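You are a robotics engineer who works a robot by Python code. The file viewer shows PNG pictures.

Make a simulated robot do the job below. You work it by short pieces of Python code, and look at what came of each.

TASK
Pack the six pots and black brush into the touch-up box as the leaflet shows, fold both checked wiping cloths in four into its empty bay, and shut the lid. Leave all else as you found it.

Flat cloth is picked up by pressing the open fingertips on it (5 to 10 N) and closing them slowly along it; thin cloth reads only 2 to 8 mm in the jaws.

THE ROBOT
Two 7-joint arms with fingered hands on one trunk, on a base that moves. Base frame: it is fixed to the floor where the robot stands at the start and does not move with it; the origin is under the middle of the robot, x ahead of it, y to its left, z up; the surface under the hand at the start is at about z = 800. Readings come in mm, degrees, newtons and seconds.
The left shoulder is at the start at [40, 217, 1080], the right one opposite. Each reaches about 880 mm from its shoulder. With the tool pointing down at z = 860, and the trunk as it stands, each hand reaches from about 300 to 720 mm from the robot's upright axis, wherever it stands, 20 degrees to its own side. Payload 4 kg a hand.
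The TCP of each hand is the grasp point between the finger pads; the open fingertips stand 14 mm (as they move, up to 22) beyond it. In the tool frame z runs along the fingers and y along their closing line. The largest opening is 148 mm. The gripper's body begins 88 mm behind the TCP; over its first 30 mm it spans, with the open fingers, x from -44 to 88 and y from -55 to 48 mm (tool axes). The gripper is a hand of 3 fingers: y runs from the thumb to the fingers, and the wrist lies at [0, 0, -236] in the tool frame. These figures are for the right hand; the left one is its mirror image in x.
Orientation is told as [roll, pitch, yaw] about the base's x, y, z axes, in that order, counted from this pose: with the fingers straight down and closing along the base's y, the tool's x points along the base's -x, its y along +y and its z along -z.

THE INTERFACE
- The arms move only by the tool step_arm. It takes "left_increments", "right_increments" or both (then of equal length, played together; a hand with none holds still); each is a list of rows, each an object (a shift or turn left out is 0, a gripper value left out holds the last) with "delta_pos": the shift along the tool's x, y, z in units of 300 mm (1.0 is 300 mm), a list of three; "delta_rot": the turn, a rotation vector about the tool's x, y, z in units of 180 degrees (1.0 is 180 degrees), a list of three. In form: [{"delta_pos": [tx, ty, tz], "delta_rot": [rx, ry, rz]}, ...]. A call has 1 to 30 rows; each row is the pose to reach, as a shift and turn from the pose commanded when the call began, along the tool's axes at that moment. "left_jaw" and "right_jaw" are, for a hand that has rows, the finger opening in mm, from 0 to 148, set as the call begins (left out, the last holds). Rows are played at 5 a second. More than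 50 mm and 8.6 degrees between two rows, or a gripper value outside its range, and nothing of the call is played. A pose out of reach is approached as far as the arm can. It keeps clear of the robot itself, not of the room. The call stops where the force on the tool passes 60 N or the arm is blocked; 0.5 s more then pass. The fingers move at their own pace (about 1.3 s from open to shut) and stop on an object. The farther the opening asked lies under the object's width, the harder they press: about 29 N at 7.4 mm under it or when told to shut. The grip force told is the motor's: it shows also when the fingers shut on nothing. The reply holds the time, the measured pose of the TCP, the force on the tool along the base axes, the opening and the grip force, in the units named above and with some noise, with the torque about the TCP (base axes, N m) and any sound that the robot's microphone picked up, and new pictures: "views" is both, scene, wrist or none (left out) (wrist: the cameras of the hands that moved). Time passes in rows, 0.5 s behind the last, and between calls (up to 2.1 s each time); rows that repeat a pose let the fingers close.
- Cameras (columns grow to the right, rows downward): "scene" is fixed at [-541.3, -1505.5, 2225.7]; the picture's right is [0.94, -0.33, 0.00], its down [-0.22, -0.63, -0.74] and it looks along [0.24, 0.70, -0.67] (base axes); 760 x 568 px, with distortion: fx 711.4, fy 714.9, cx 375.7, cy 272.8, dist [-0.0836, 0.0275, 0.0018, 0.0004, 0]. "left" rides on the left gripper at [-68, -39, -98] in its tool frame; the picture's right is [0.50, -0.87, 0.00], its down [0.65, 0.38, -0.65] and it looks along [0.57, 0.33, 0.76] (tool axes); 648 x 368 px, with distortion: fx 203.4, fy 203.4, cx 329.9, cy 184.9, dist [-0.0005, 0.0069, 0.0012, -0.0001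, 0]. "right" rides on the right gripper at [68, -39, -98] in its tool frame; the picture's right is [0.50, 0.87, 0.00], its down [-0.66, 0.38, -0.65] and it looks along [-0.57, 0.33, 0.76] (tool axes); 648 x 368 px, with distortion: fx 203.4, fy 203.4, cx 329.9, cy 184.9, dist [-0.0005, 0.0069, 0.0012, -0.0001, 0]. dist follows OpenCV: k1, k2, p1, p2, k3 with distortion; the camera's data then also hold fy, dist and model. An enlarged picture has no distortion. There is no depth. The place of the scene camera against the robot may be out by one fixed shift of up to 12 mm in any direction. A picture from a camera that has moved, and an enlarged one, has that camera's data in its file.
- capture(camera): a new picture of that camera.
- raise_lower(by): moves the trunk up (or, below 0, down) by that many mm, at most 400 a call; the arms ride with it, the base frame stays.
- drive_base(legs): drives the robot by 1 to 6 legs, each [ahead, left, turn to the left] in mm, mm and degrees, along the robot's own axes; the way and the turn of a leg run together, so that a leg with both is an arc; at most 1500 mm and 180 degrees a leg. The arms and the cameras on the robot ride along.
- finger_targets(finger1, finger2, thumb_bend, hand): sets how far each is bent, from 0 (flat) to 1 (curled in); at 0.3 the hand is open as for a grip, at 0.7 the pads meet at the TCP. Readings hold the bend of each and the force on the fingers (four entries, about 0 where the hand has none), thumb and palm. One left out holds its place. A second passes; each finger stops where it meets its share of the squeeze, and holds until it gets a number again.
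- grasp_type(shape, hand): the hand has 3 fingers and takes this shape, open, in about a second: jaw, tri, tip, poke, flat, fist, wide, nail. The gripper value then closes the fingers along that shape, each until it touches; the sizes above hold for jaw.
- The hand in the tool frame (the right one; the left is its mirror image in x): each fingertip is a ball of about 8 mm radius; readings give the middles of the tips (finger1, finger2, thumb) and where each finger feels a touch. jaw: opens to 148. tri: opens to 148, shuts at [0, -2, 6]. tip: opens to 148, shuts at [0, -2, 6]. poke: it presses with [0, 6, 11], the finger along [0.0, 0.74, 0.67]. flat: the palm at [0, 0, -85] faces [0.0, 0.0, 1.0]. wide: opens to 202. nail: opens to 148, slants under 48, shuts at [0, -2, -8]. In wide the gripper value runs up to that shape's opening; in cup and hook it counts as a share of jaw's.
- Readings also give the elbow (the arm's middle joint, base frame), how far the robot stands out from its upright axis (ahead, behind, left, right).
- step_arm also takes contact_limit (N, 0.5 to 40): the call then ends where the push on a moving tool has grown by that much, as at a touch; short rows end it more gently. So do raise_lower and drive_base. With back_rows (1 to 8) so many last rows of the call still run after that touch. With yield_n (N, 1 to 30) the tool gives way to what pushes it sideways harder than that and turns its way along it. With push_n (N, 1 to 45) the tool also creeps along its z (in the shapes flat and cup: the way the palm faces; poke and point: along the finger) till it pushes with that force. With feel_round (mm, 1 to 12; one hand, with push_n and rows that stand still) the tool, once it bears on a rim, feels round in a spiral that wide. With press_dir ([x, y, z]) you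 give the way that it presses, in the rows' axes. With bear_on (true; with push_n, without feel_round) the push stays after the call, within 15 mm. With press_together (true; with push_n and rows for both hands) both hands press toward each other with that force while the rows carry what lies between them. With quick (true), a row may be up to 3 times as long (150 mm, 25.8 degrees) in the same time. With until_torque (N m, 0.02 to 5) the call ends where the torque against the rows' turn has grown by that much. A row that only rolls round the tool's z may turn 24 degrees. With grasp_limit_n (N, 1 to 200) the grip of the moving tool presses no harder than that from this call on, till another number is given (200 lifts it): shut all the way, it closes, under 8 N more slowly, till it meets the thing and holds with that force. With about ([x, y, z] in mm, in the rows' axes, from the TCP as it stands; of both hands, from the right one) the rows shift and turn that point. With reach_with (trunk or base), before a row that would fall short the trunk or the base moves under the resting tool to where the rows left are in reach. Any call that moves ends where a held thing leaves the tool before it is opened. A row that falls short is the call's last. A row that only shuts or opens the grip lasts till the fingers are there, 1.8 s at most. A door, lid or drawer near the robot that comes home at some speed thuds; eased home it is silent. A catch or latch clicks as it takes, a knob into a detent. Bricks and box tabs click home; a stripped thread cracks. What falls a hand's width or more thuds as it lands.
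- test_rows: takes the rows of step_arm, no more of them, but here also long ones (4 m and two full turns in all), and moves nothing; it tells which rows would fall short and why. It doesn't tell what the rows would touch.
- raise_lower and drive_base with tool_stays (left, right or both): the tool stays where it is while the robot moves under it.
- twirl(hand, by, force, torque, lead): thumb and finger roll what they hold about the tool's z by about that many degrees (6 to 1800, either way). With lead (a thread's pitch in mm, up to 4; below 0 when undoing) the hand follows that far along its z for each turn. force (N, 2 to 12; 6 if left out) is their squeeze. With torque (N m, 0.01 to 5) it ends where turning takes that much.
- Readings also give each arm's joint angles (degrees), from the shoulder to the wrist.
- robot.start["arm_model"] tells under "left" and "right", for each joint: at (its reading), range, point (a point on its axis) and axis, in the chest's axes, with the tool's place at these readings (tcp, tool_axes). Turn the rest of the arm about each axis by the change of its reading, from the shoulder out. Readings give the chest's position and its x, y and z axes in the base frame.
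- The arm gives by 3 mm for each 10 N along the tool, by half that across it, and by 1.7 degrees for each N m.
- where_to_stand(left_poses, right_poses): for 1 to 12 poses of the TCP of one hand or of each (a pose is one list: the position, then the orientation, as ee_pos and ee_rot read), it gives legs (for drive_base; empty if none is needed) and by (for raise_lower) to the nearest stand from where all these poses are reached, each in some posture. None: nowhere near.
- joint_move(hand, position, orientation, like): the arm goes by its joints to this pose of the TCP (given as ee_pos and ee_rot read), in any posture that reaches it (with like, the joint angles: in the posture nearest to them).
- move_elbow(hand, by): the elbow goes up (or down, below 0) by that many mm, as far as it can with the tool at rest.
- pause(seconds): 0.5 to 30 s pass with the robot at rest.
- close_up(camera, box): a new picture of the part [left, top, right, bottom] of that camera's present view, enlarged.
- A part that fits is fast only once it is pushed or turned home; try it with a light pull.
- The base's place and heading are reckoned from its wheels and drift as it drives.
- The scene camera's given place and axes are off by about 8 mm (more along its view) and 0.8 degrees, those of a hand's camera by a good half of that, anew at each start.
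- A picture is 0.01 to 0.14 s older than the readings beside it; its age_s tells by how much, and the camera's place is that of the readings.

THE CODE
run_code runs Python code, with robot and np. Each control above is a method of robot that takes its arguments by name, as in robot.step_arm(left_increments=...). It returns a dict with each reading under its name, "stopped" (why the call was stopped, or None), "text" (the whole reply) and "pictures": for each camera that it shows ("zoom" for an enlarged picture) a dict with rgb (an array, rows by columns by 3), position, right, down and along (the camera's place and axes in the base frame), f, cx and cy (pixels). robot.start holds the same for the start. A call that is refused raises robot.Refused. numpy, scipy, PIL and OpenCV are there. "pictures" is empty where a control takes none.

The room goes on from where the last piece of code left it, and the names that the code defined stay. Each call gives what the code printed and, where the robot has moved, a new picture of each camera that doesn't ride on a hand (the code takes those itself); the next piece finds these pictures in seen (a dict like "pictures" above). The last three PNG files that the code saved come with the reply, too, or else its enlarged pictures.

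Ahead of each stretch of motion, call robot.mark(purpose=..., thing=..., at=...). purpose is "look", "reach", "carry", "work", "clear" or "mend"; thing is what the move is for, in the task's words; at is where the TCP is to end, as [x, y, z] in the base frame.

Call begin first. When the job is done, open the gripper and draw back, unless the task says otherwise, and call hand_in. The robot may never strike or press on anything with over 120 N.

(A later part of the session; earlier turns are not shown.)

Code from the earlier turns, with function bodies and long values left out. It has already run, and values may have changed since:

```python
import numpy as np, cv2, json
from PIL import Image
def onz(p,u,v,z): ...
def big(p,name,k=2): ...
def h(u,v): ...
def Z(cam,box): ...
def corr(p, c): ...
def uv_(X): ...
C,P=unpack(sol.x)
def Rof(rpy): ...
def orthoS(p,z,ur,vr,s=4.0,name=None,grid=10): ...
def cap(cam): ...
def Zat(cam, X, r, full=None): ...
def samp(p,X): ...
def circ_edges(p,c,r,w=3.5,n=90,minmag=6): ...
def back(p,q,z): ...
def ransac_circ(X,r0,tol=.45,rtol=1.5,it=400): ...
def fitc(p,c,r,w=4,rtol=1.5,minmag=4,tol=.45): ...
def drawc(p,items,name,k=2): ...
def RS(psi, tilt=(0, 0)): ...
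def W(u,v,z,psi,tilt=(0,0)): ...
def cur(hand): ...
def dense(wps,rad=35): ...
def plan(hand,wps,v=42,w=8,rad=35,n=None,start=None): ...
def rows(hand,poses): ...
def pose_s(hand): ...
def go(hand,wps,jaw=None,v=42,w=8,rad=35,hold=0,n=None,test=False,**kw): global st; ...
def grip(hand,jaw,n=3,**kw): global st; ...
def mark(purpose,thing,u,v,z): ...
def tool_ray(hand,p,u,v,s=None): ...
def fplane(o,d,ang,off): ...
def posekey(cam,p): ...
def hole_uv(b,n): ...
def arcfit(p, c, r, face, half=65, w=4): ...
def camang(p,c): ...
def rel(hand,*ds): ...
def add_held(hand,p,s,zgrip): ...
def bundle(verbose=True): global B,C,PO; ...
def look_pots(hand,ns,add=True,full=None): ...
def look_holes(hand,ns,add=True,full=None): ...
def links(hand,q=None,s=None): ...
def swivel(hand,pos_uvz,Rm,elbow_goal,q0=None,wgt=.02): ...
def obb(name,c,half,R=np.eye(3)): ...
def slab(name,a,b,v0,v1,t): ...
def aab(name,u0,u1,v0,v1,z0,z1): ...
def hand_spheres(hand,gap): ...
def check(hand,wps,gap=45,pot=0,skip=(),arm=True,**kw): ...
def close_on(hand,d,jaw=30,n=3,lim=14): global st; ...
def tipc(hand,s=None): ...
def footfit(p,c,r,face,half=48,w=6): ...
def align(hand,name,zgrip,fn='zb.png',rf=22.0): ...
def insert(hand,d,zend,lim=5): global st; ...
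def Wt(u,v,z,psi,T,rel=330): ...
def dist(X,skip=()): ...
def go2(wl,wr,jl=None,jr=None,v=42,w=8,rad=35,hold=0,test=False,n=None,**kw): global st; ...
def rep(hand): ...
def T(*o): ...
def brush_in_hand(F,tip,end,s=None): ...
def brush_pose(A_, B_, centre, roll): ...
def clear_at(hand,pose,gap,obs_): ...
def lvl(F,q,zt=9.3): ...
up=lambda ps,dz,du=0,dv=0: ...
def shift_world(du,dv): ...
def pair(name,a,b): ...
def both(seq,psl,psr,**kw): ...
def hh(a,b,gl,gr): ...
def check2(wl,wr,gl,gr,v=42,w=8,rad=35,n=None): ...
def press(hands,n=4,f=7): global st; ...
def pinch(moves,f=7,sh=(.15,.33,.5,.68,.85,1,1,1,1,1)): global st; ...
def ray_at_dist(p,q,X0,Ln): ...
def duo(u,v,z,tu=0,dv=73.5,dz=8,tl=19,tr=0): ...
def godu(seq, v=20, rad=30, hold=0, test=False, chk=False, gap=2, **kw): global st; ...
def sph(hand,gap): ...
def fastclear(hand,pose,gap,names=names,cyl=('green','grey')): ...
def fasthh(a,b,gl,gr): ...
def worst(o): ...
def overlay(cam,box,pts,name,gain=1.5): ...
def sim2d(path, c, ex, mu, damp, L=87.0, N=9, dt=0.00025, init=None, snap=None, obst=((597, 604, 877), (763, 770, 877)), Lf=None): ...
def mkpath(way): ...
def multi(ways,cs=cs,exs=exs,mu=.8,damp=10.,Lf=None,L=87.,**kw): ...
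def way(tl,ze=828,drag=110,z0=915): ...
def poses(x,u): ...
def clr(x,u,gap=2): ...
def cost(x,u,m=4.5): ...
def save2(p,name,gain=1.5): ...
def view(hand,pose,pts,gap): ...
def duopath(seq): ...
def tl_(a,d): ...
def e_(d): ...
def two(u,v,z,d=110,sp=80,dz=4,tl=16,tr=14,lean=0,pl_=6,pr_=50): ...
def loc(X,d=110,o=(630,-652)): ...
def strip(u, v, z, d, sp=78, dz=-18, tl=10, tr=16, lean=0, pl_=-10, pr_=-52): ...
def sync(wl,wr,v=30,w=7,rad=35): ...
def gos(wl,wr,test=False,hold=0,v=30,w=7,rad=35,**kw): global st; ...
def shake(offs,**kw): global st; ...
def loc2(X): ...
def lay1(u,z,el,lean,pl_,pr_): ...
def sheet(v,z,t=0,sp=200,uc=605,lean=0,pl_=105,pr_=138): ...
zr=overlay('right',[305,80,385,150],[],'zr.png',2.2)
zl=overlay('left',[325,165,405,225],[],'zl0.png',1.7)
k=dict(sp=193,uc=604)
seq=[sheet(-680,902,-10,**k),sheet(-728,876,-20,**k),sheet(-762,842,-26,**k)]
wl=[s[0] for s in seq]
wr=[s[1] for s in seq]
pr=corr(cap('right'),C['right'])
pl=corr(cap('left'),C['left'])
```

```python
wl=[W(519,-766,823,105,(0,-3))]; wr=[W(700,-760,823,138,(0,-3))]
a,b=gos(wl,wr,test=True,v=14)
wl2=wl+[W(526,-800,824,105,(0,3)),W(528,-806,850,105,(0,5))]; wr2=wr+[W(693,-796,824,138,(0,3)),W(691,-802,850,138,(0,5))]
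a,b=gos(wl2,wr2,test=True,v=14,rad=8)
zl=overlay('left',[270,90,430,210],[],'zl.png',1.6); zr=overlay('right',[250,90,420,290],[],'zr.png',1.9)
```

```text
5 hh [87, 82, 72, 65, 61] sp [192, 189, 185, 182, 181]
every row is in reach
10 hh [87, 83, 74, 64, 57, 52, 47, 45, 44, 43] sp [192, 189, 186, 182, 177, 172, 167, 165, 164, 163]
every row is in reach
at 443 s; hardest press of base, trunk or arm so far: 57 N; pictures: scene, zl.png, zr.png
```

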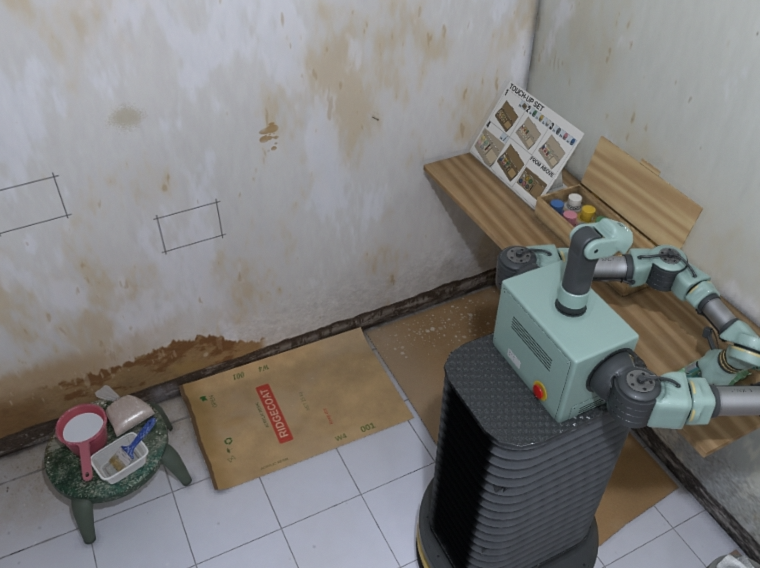

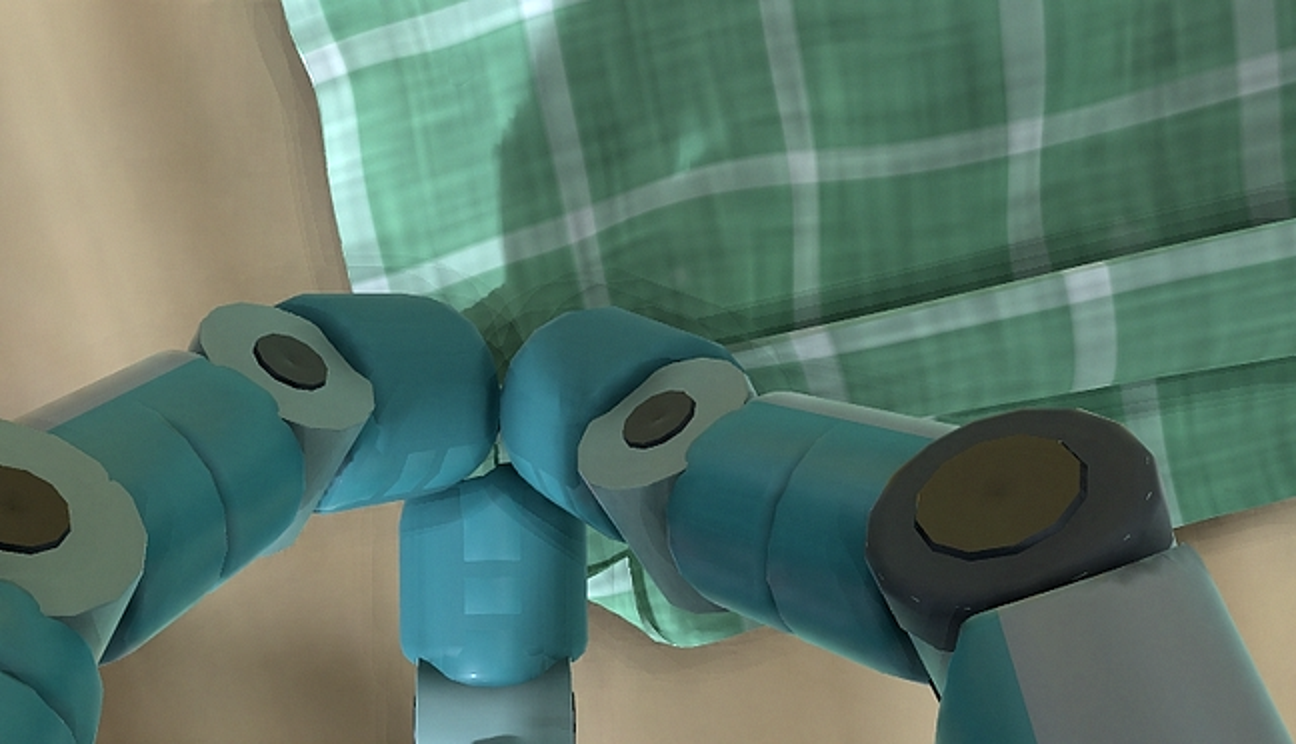

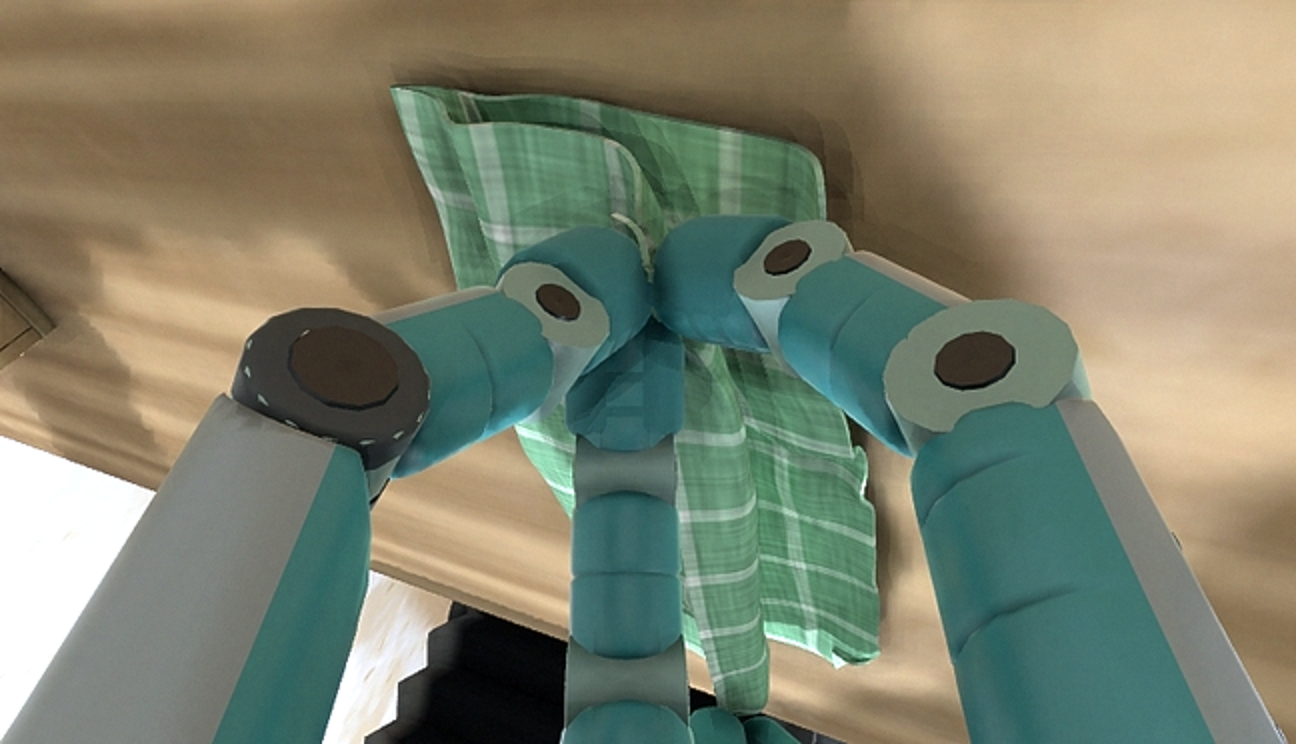

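```python
pl=cap('left'); pr=cap('right')
save2(pl,'l.png'); save2(pr,'r.png')
rep('left'); rep('right')
```

```text
left t 439.7 uvz,psi,tilt [ 508.7 -750.8  852.5] 105.0 [ -2.8 -23.4] F [0.4 0.3 0.5] gap 0.0 grip 7.7 ff [0.0, 0.0, 0.1, 0.0, 0.0, 0.1] q [  93.  -22.  -96.   73. -139.  138.   57.] elbow [ 496. -559. 1093.] stopped None
    ['left hand out of reach, approached as far as the arm can: row 9 (row 9: joint 2 at its end (1 is at the shoulder); short by 10.0 mm and 1.0 degrees)']
right t 439.7 uvz,psi,tilt [ 702.1 -758.9  847.7] 138.1 [  2.8 -24.3] F [-0.3  0.1 -0.1] gap 0.0 grip 7.6 ff [0.1, 0.1, 0.1, 0.1, 0.0, 0.0] q [ 92.  33. -97.  74. -90.  85. -37.] elbow [  484. -1003.  1083.] stopped None
    ['left hand out of reach, approached as far as the arm can: row 9 (row 9: joint 2 at its end (1 is at the shoulder); short by 10.0 mm and 1.0 degrees)']
at 445 s; hardest press of base, trunk or arm so far: 57 N; pictures: l.png, r.png
```

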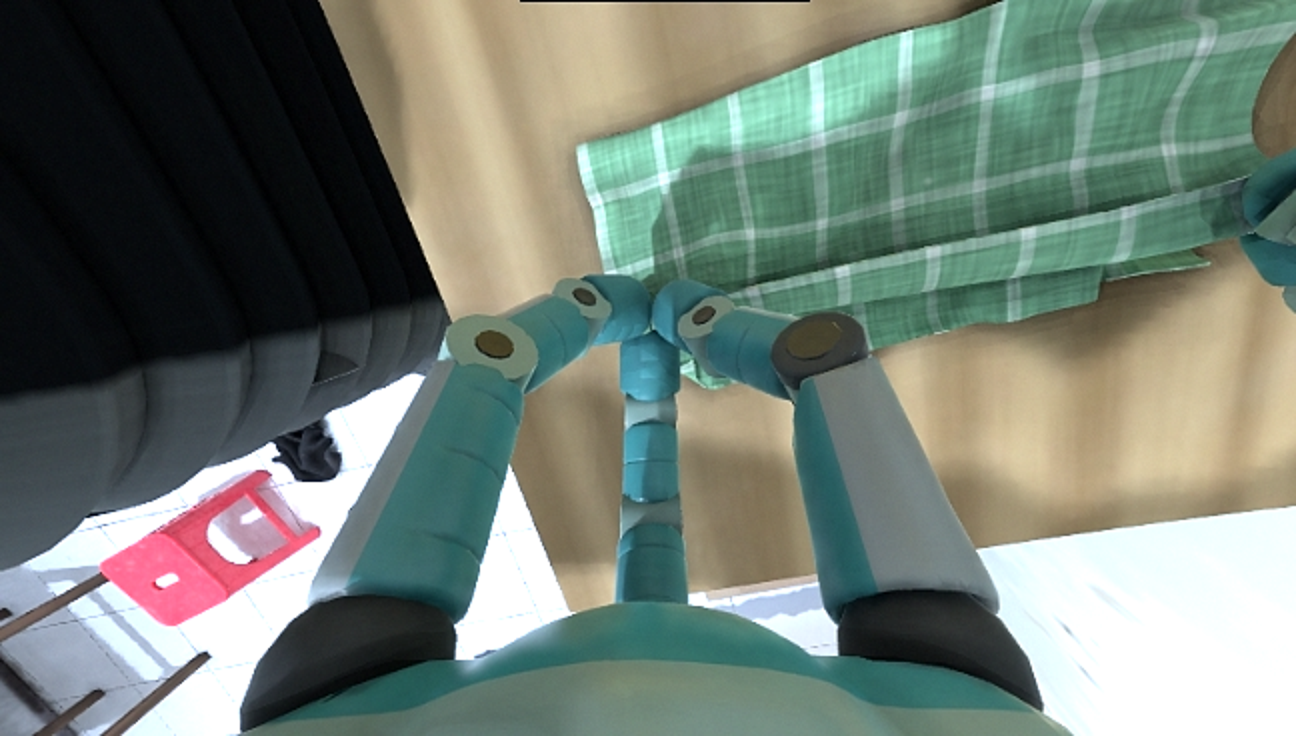

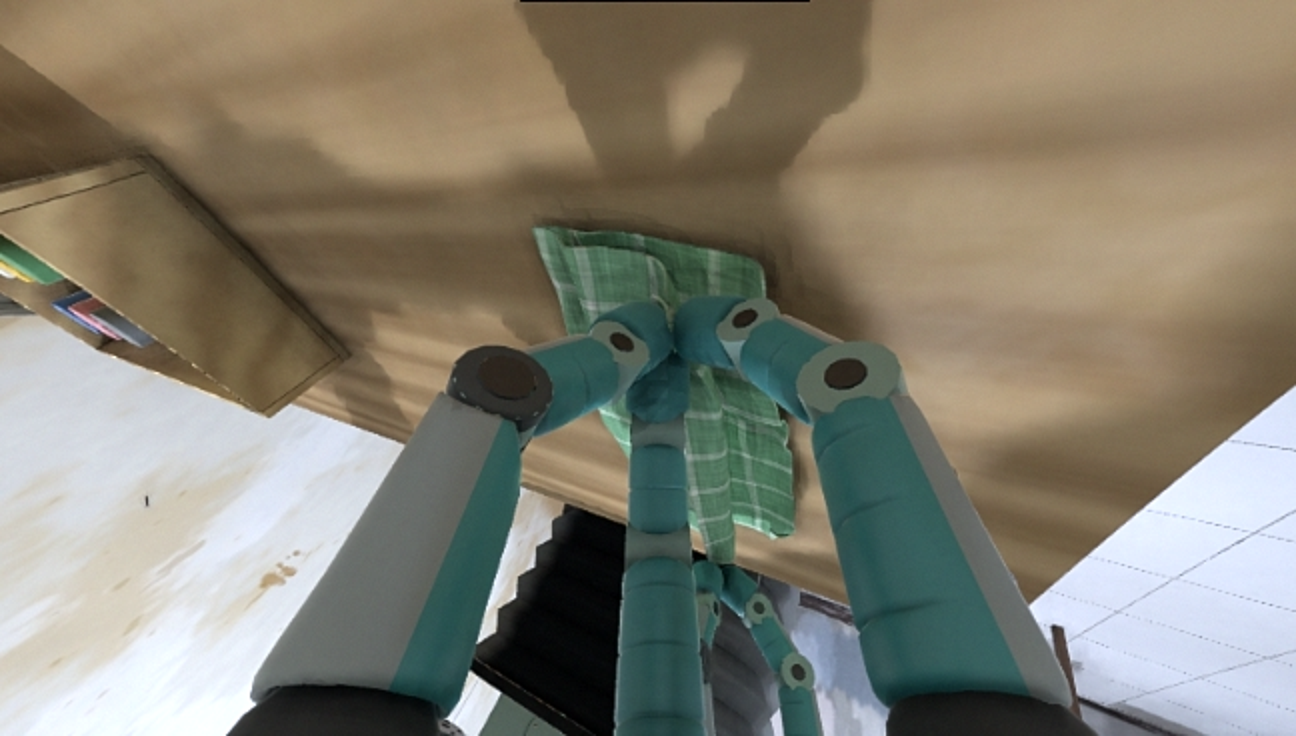

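```python
mark('work','green checked wiping cloth',700,-760,823)
gos([W(519,-766,823,105,(0,-3))],[W(700,-760,823,138,(0,-3))],v=14)
pl=cap('left'); pr=cap('right')
a=Z('left',[220,30,520,230]); b=Z('right',[220,80,460,300])
save2(a,'l.png'); save2(b,'r.png')
```

```text
left t 446.5 uvz,psi,tilt [ 518.9 -766.1  823.2] 105.4 [-0.2 -3.1] F [-0.9  0.   0.1] gap 0.0 grip 8.2 ff [0.1, 0.1, 0.1, 0.0, 0.0, 0.0] q [  81.  -10.  -83.   85. -143.  125.   67.] elbow [ 518. -493. 1031.] stopped None
right t 446.5 uvz,psi,tilt [ 699.4 -759.6  821.7] 137.7 [-0.2 -3.1] F [ 0.8 -0.3 -0.3] gap 0.0 grip 7.3 ff [0.0, 0.1, 0.0, 0.0, 0.1, 0.0] q [  98.   24. -109.   78. -104.   89.  -24.] elbow [ 505. -956. 1113.] stopped None
at 447 s; hardest press of base, trunk or arm so far: 57 N; pictures: scene, l.png, r.png
```

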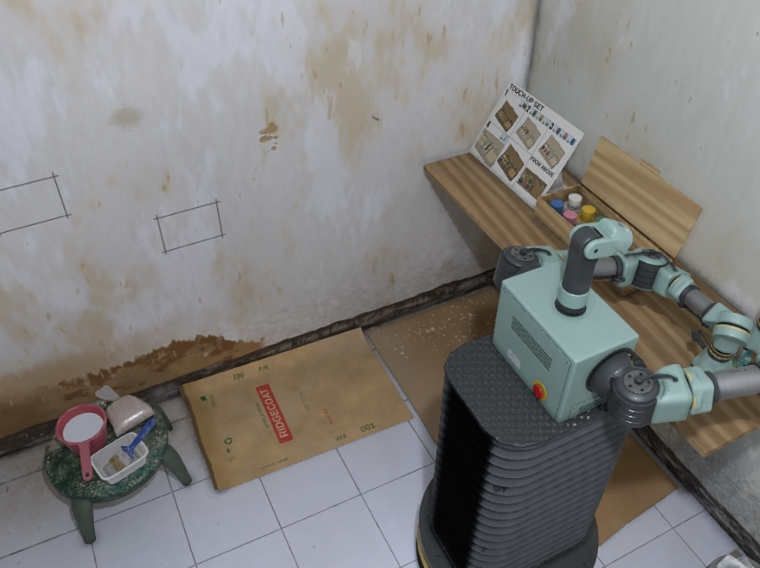

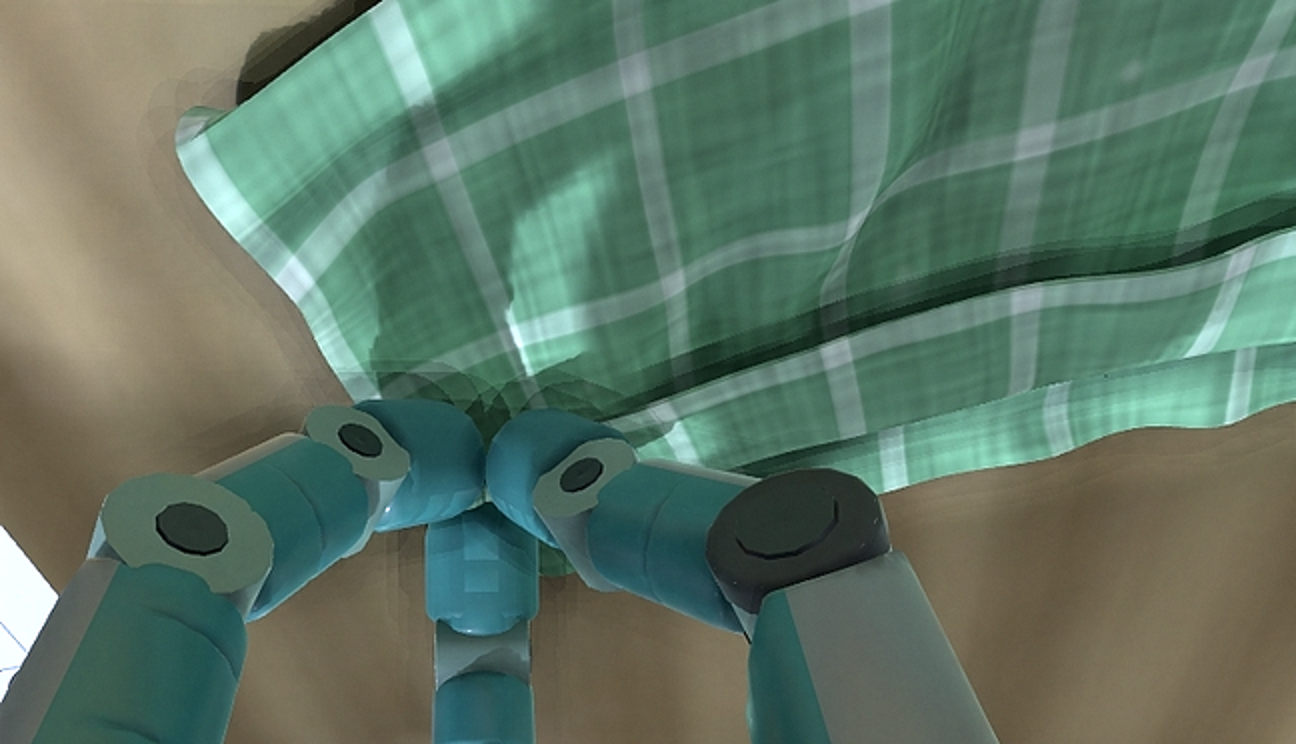

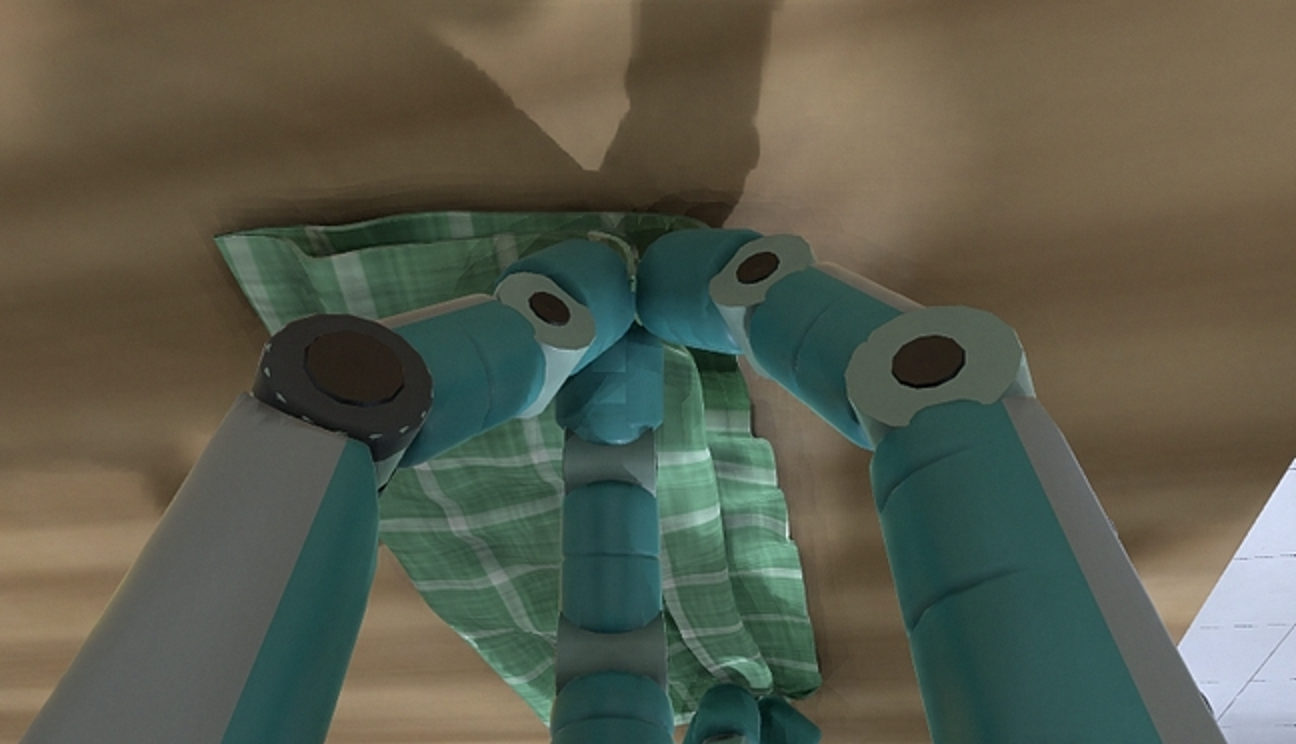

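```python
mark('clear','green checked wiping cloth',691,-802,850)
go2([W(519,-766,823,105,(0,-3))],[W(700,-760,823,138,(0,-3))],jl=26,jr=26,n=1,hold=2)
pl=cap('left'); pr=cap('right')
a=Z('left',[220,30,520,230]); b=Z('right',[220,80,460,300])
save2(a,'l.png'); save2(b,'r.png')
```

```text
left t 447.7 uvz,psi,tilt [ 520.1 -766.1  822.3] 104.8 [ 0.  -2.9] F [-0.  -0.2 -0.3] gap 27.4 grip 0.1 ff [0.1, 0.0, 0.0, 0.0, 0.0, 0.0] q [  81.  -10.  -83.   85. -143.  124.   66.] elbow [ 514. -490. 1024.] stopped None
right t 447.7 uvz,psi,tilt [ 701.  -760.3  823.4] 138.2 [ 0.3 -3.5] F [ 0.5 -0.5  0.2] gap 28.2 grip 0.0 ff [0.0, 0.0, 0.1, 0.0, 0.0, 0.0] q [  98.   24. -108.   77. -104.   89.  -25.] elbow [ 505. -950. 1118.] stopped None
at 448 s; hardest press of base, trunk or arm so far: 57 N; pictures: scene, l.png, r.png
```

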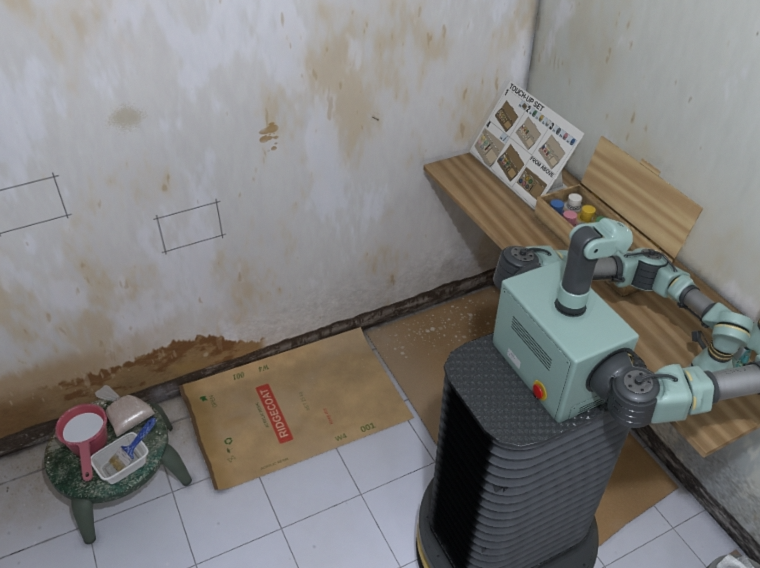

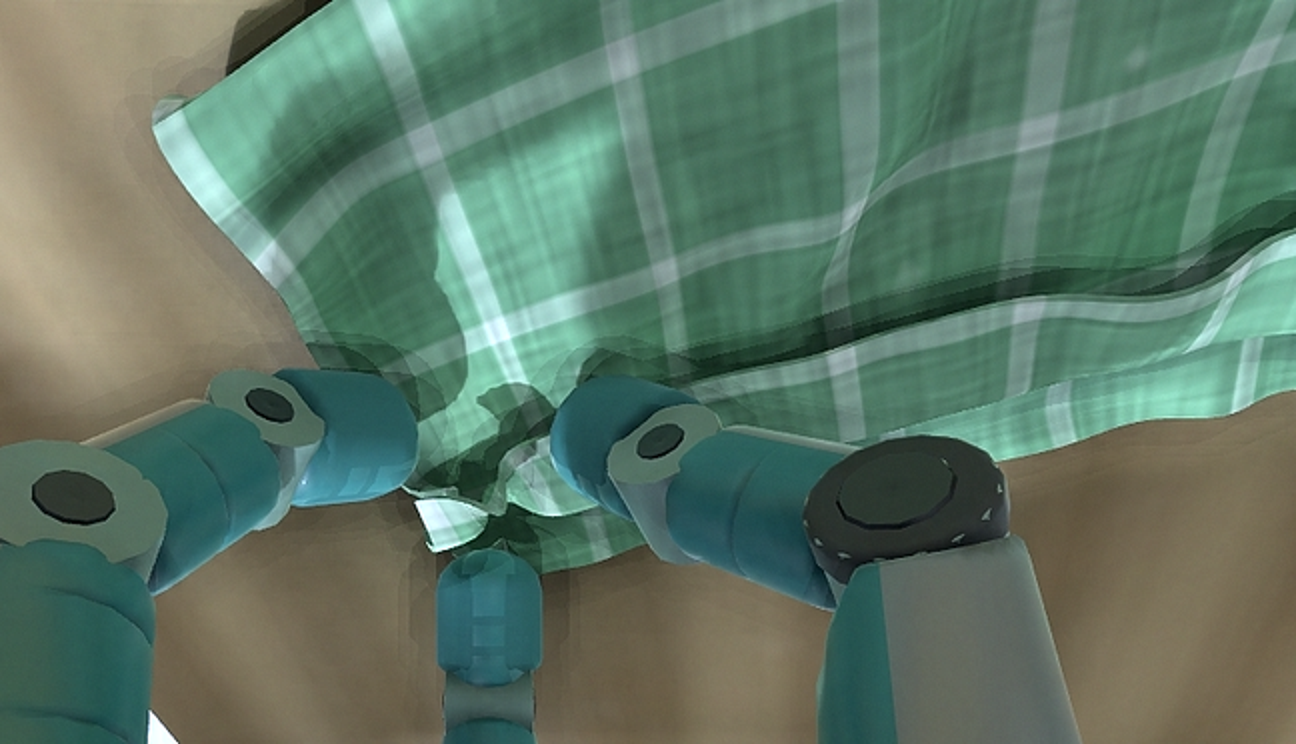

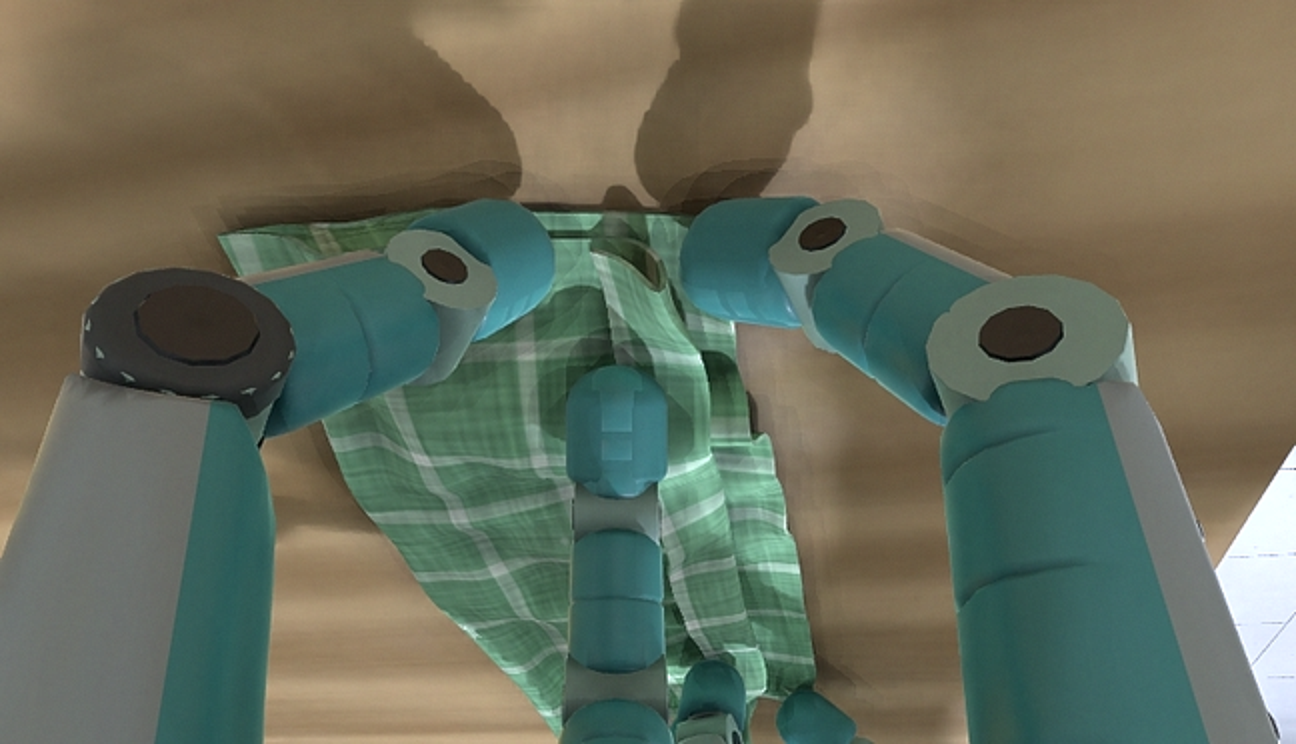

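```python
gos([W(526,-800,823,105,(0,3)),W(528,-806,850,105,(0,5))],[W(693,-796,823,138,(0,3)),W(691,-802,850,138,(0,5))],v=14,rad=8)
pl=cap('left'); pr=cap('right')
a=Z('left',[230,0,648,237]); b=Z('right',[200,80,440,300])
save2(a,'l.png'); save2(b,'r.png')
```

```text
left t 449.7 uvz,psi,tilt [ 526.3 -805.4  849.6] 105.1 [0.2 4.6] F [0.  1.1 0.2] gap 26.7 grip 0.0 ff [0.1, 0.0, 0.0, 0.0, 0.1, 0.0] q [  82.  -12.  -80.   82. -138.  117.   69.] elbow [ 514. -502. 1038.] stopped None
right t 449.7 uvz,psi,tilt [ 690.3 -801.2  849.5] 138.0 [-0.1  5.2] F [0.  0.1 0.4] gap 25.4 grip 0.2 ff [0.0, 0.0, 0.0, 0.0, 0.0, 0.0] q [ 104.   25. -114.   81. -107.   95.  -26.] elbow [ 498. -960. 1151.] stopped None
at 450 s; hardest press of base, trunk or arm so far: 57 N; pictures: scene, l.png, r.png
```

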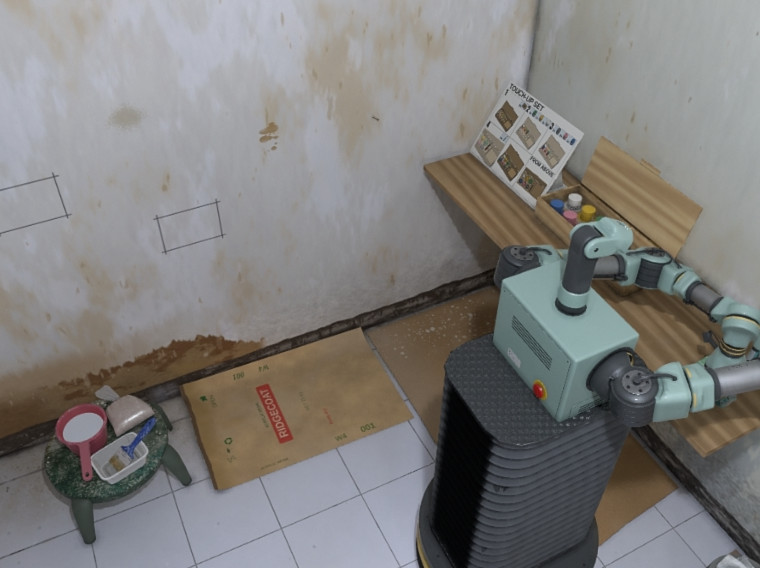

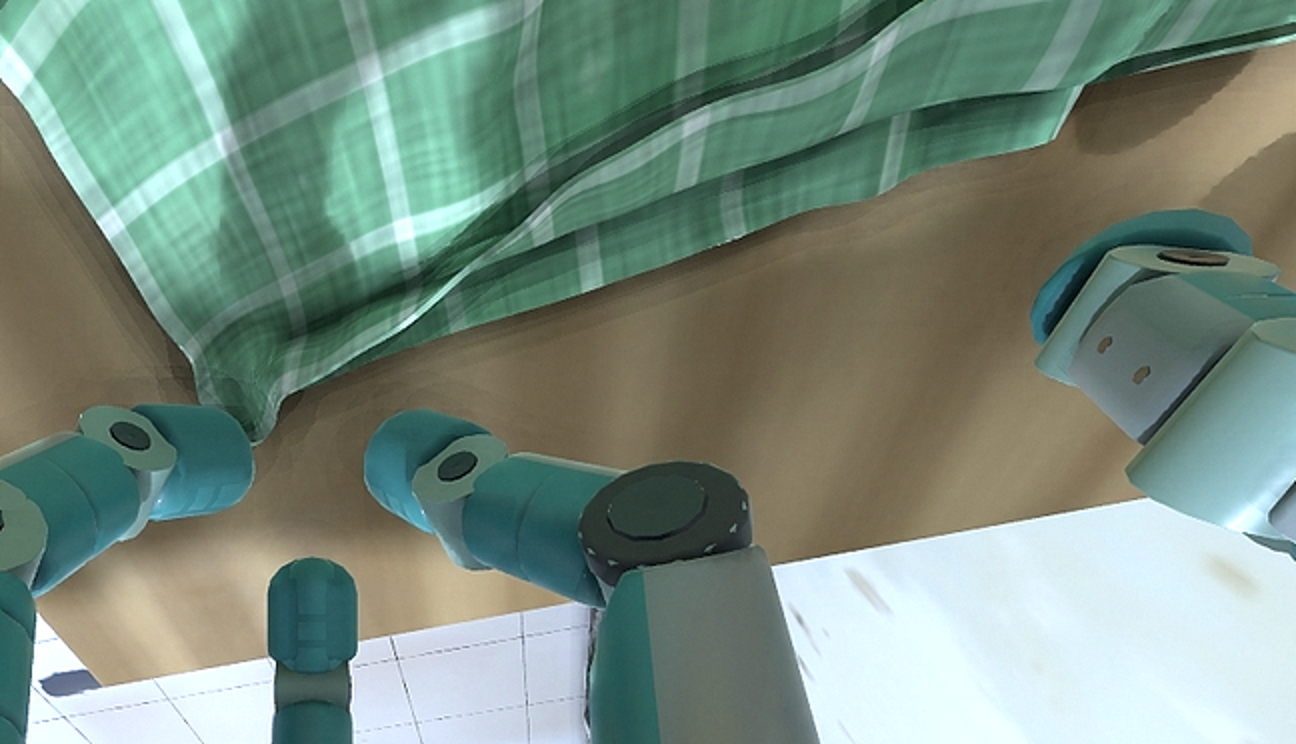

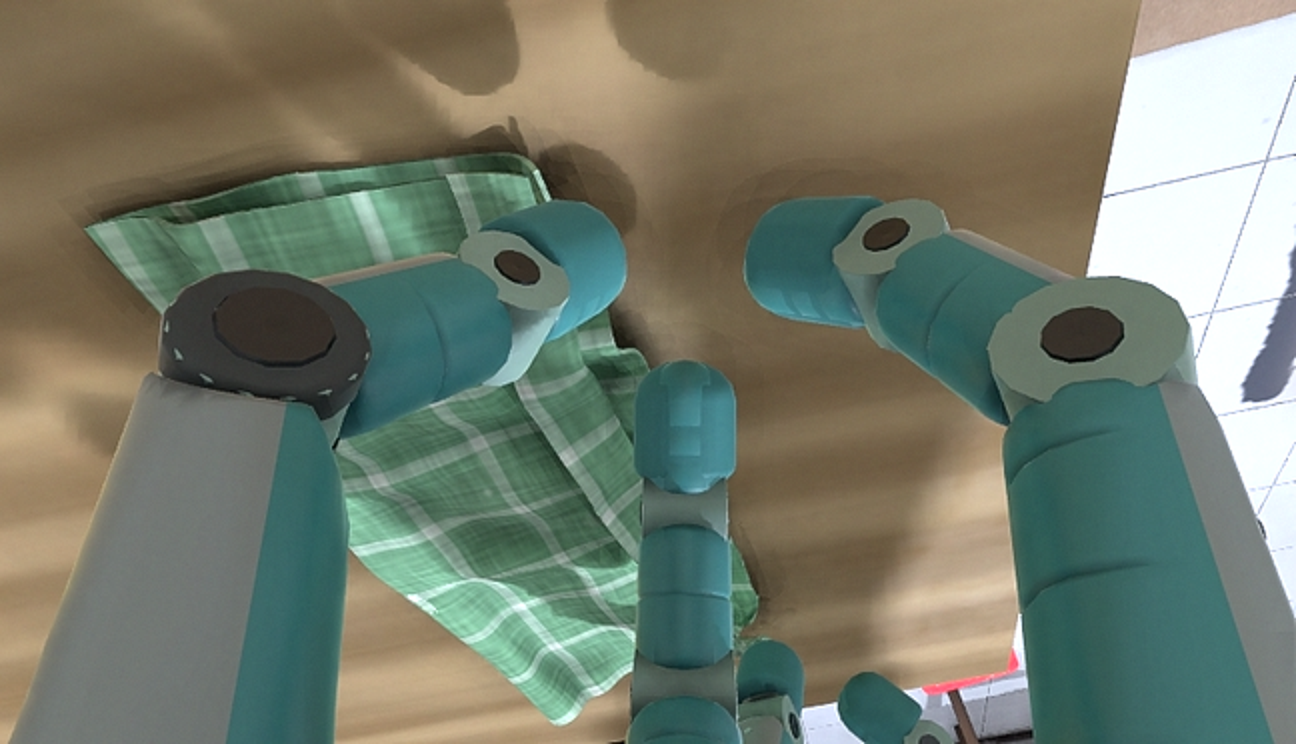

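```python
plc=corr(pl,C['left']); prc=corr(pr,C['right'])
save2(pl,'l.png')
a=orthoS(plc,806,(470,760),(-830,-640),s=3.0); b=orthoS(prc,806,(470,760),(-830,-640),s=3.0)
im=Image.new('RGB',(a.width*2,a.height)); im.paste(a,(0,0)); im.paste(b,(a.width,0)); im=Image.fromarray(np.clip(np.array(im)*1.4,0,255).astype(np.uint8)); im.save('o.png')
```

```text
at 450 s; hardest press of base, trunk or arm so far: 57 N; pictures: l.png, o.png
```

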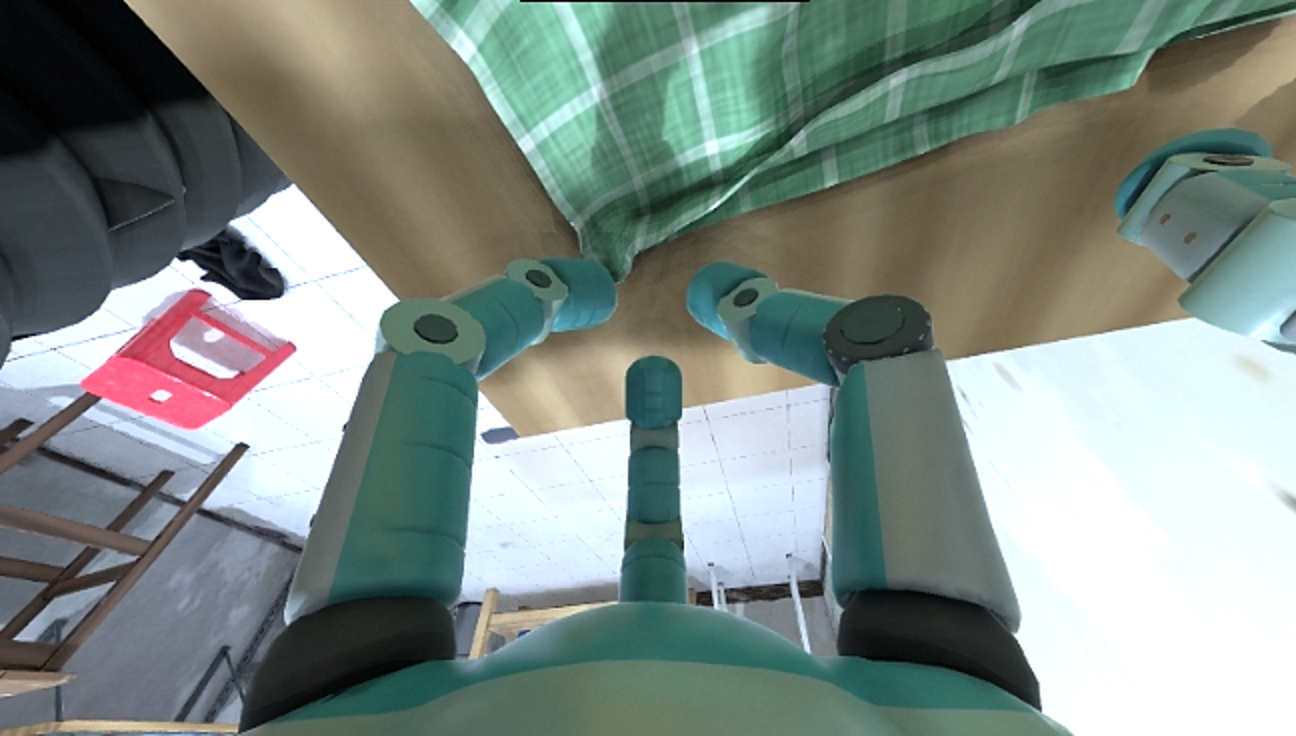

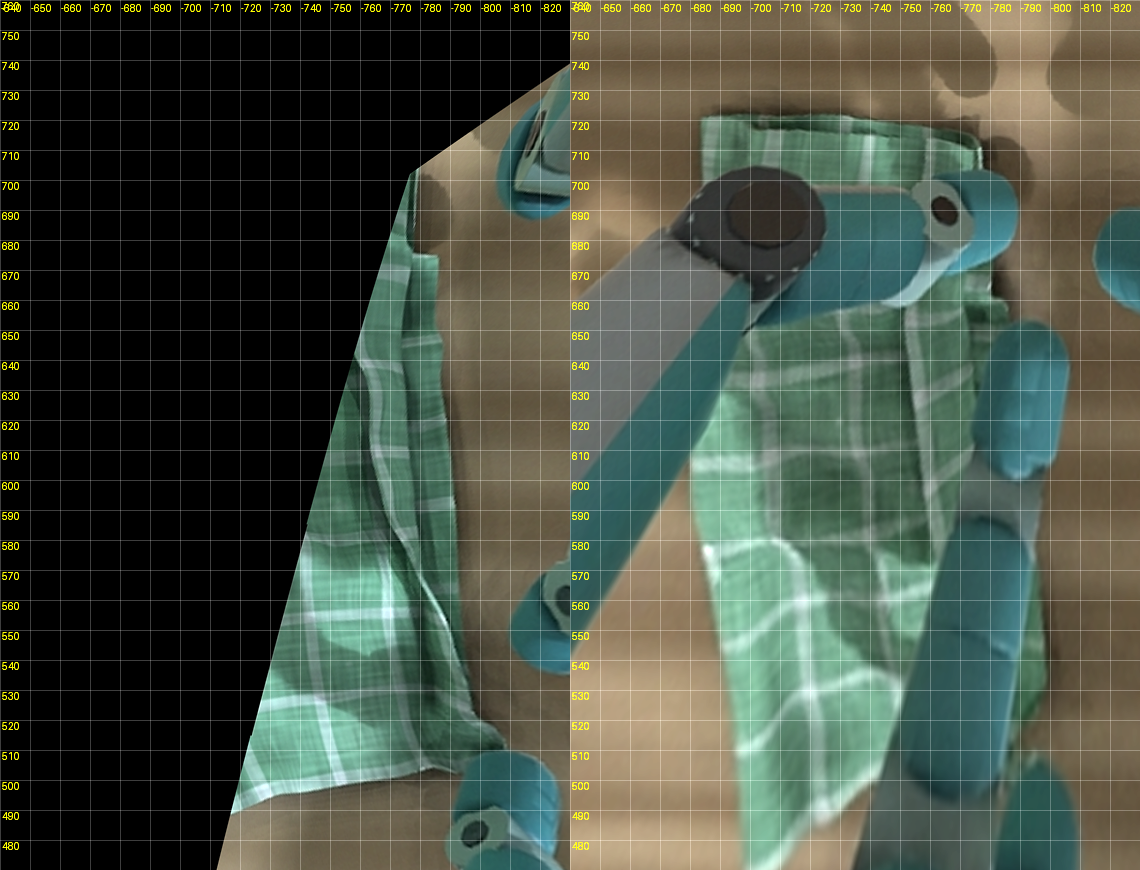

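```python
zl=overlay('left',[340,0,620,130],[],'l.png'); zr=overlay('right',[255,130,365,260],[],'r.png')
print(zl['rgb'].shape,zr['rgb'].shape, uv_(zl['position']),uv_(zr['position']))
```

```text
(372, 648, 3) (372, 648, 3) [ 547.81 -723.36  944.06] [ 765.25 -807.24  941.64]
at 450 s; hardest press of base, trunk or arm so far: 57 N; pictures: l.png, r.png
```

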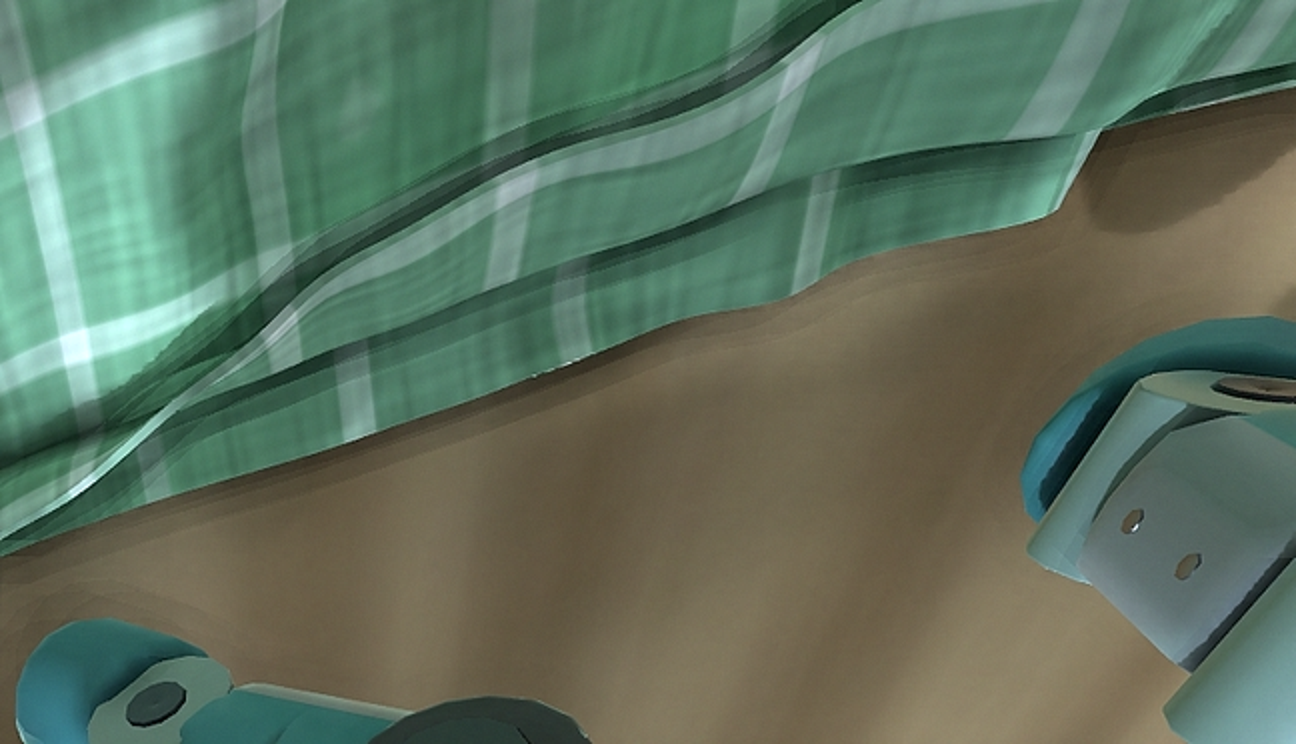

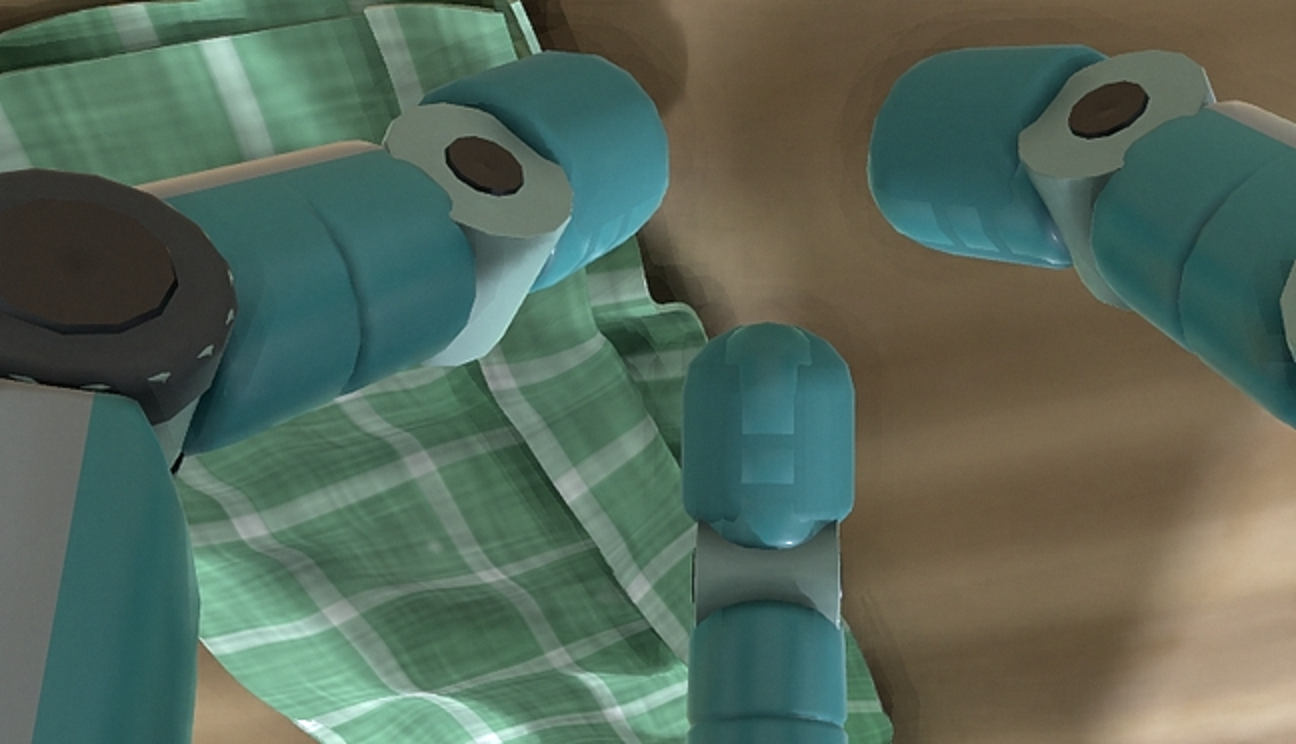

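```python
print(T((zl,(518,166)),(zr,(625,595))), T((zl,(792,52)),(zr,(560,492))))
print(T((zl,(750,200)),(zr,(648,425))), T((zl,(1030,138)),(zr,(600,340))))
print(T((zl,(1055,212)),(zr,(690,308))))
for q in [(366,8),(505,15),(520,2),(545,50),(470,365)]:
    print(q,[uv_(onz(zr,*h(*q),z)).round() for z in (806,812,818)])
```

```text
(array([ 606.2, -760.7,  814.4]), [0.5, 0.5]) (array([ 633.3, -758. ,  813.4]), [0.6, 0.6])
(array([ 637.5, -773.6,  806.8]), [0.7, 0.7]) (array([ 661.9, -773.2,  813.3]), [0.5, 0.5])
(array([ 666.5, -784.5,  814.7]), [2.5, 2.5])
(366, 8) [array([ 714., -759.,  806.]), array([ 716., -761.,  812.]), array([ 719., -763.,  818.])]
(505, 15) [array([ 709., -775.,  806.]), array([ 712., -776.,  812.]), array([ 714., -778.,  818.])]
(520, 2) [array([ 710., -777.,  806.]), array([ 713., -778.,  812.]), array([ 715., -780.,  818.])]
(545, 50) [array([ 704., -778.,  806.]), array([ 706., -779.,  812.]), array([ 709., -781.,  818.])]
(470, 365) [array([ 657., -750.,  806.]), array([ 662., -753.,  812.]), array([ 666., -755.,  818.])]
at 450 s; hardest press of base, trunk or arm so far: 57 N; pictures: none, as the robot has not moved
```

```python
for psl in (90,105,120):
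  for psr in (120,138,150):
    print(psl,psr,[round(fasthh(W(532,-755,818,psl,(-10,0)),W(u,v,821,psr,(8,0)),26,0)) for u,v in ((610,-745),(620,-745),(625,-770),(640,-772))])
go2([W(528,-775,850,100,(-5,2)),W(532,-755,835,95,(-10,2)),W(532,-755,820,95,(-10,2))],[W(660,-765,850,130,(5,0)),W(622,-738,838,120,(8,0)),W(620,-738,822,120,(8,0))],test=True,v=25,rad=15)
```

```text
90 120 [10, 13, -4, 10]
90 138 [-2, -1, -9, 6]
90 150 [-10, -10, -3, 9]
105 120 [-2, 2, -3, 12]
105 138 [-15, -12, 2, 14]
105 150 [-16, -14, 10, 19]
120 120 [-11, -2, 8, 22]
120 138 [-13, -7, 16, 26]
120 150 [-5, -1, 24, 33]
7 every row is in reach
left fingertips at the last pose, as now bent (base frame): [[612.0, -665.0, 812.0], [620.0, -701.0, 814.0], [647.0, -676.0, 819.0]]
right fingertips at the last pose, as now bent (base frame): [[713.0, -673.0, 816.0], [691.0, -645.0, 819.0], [726.0, -640.0, 814.0]]
at 450 s; hardest press of base, trunk or arm so far: 57 N; pictures: scene
```

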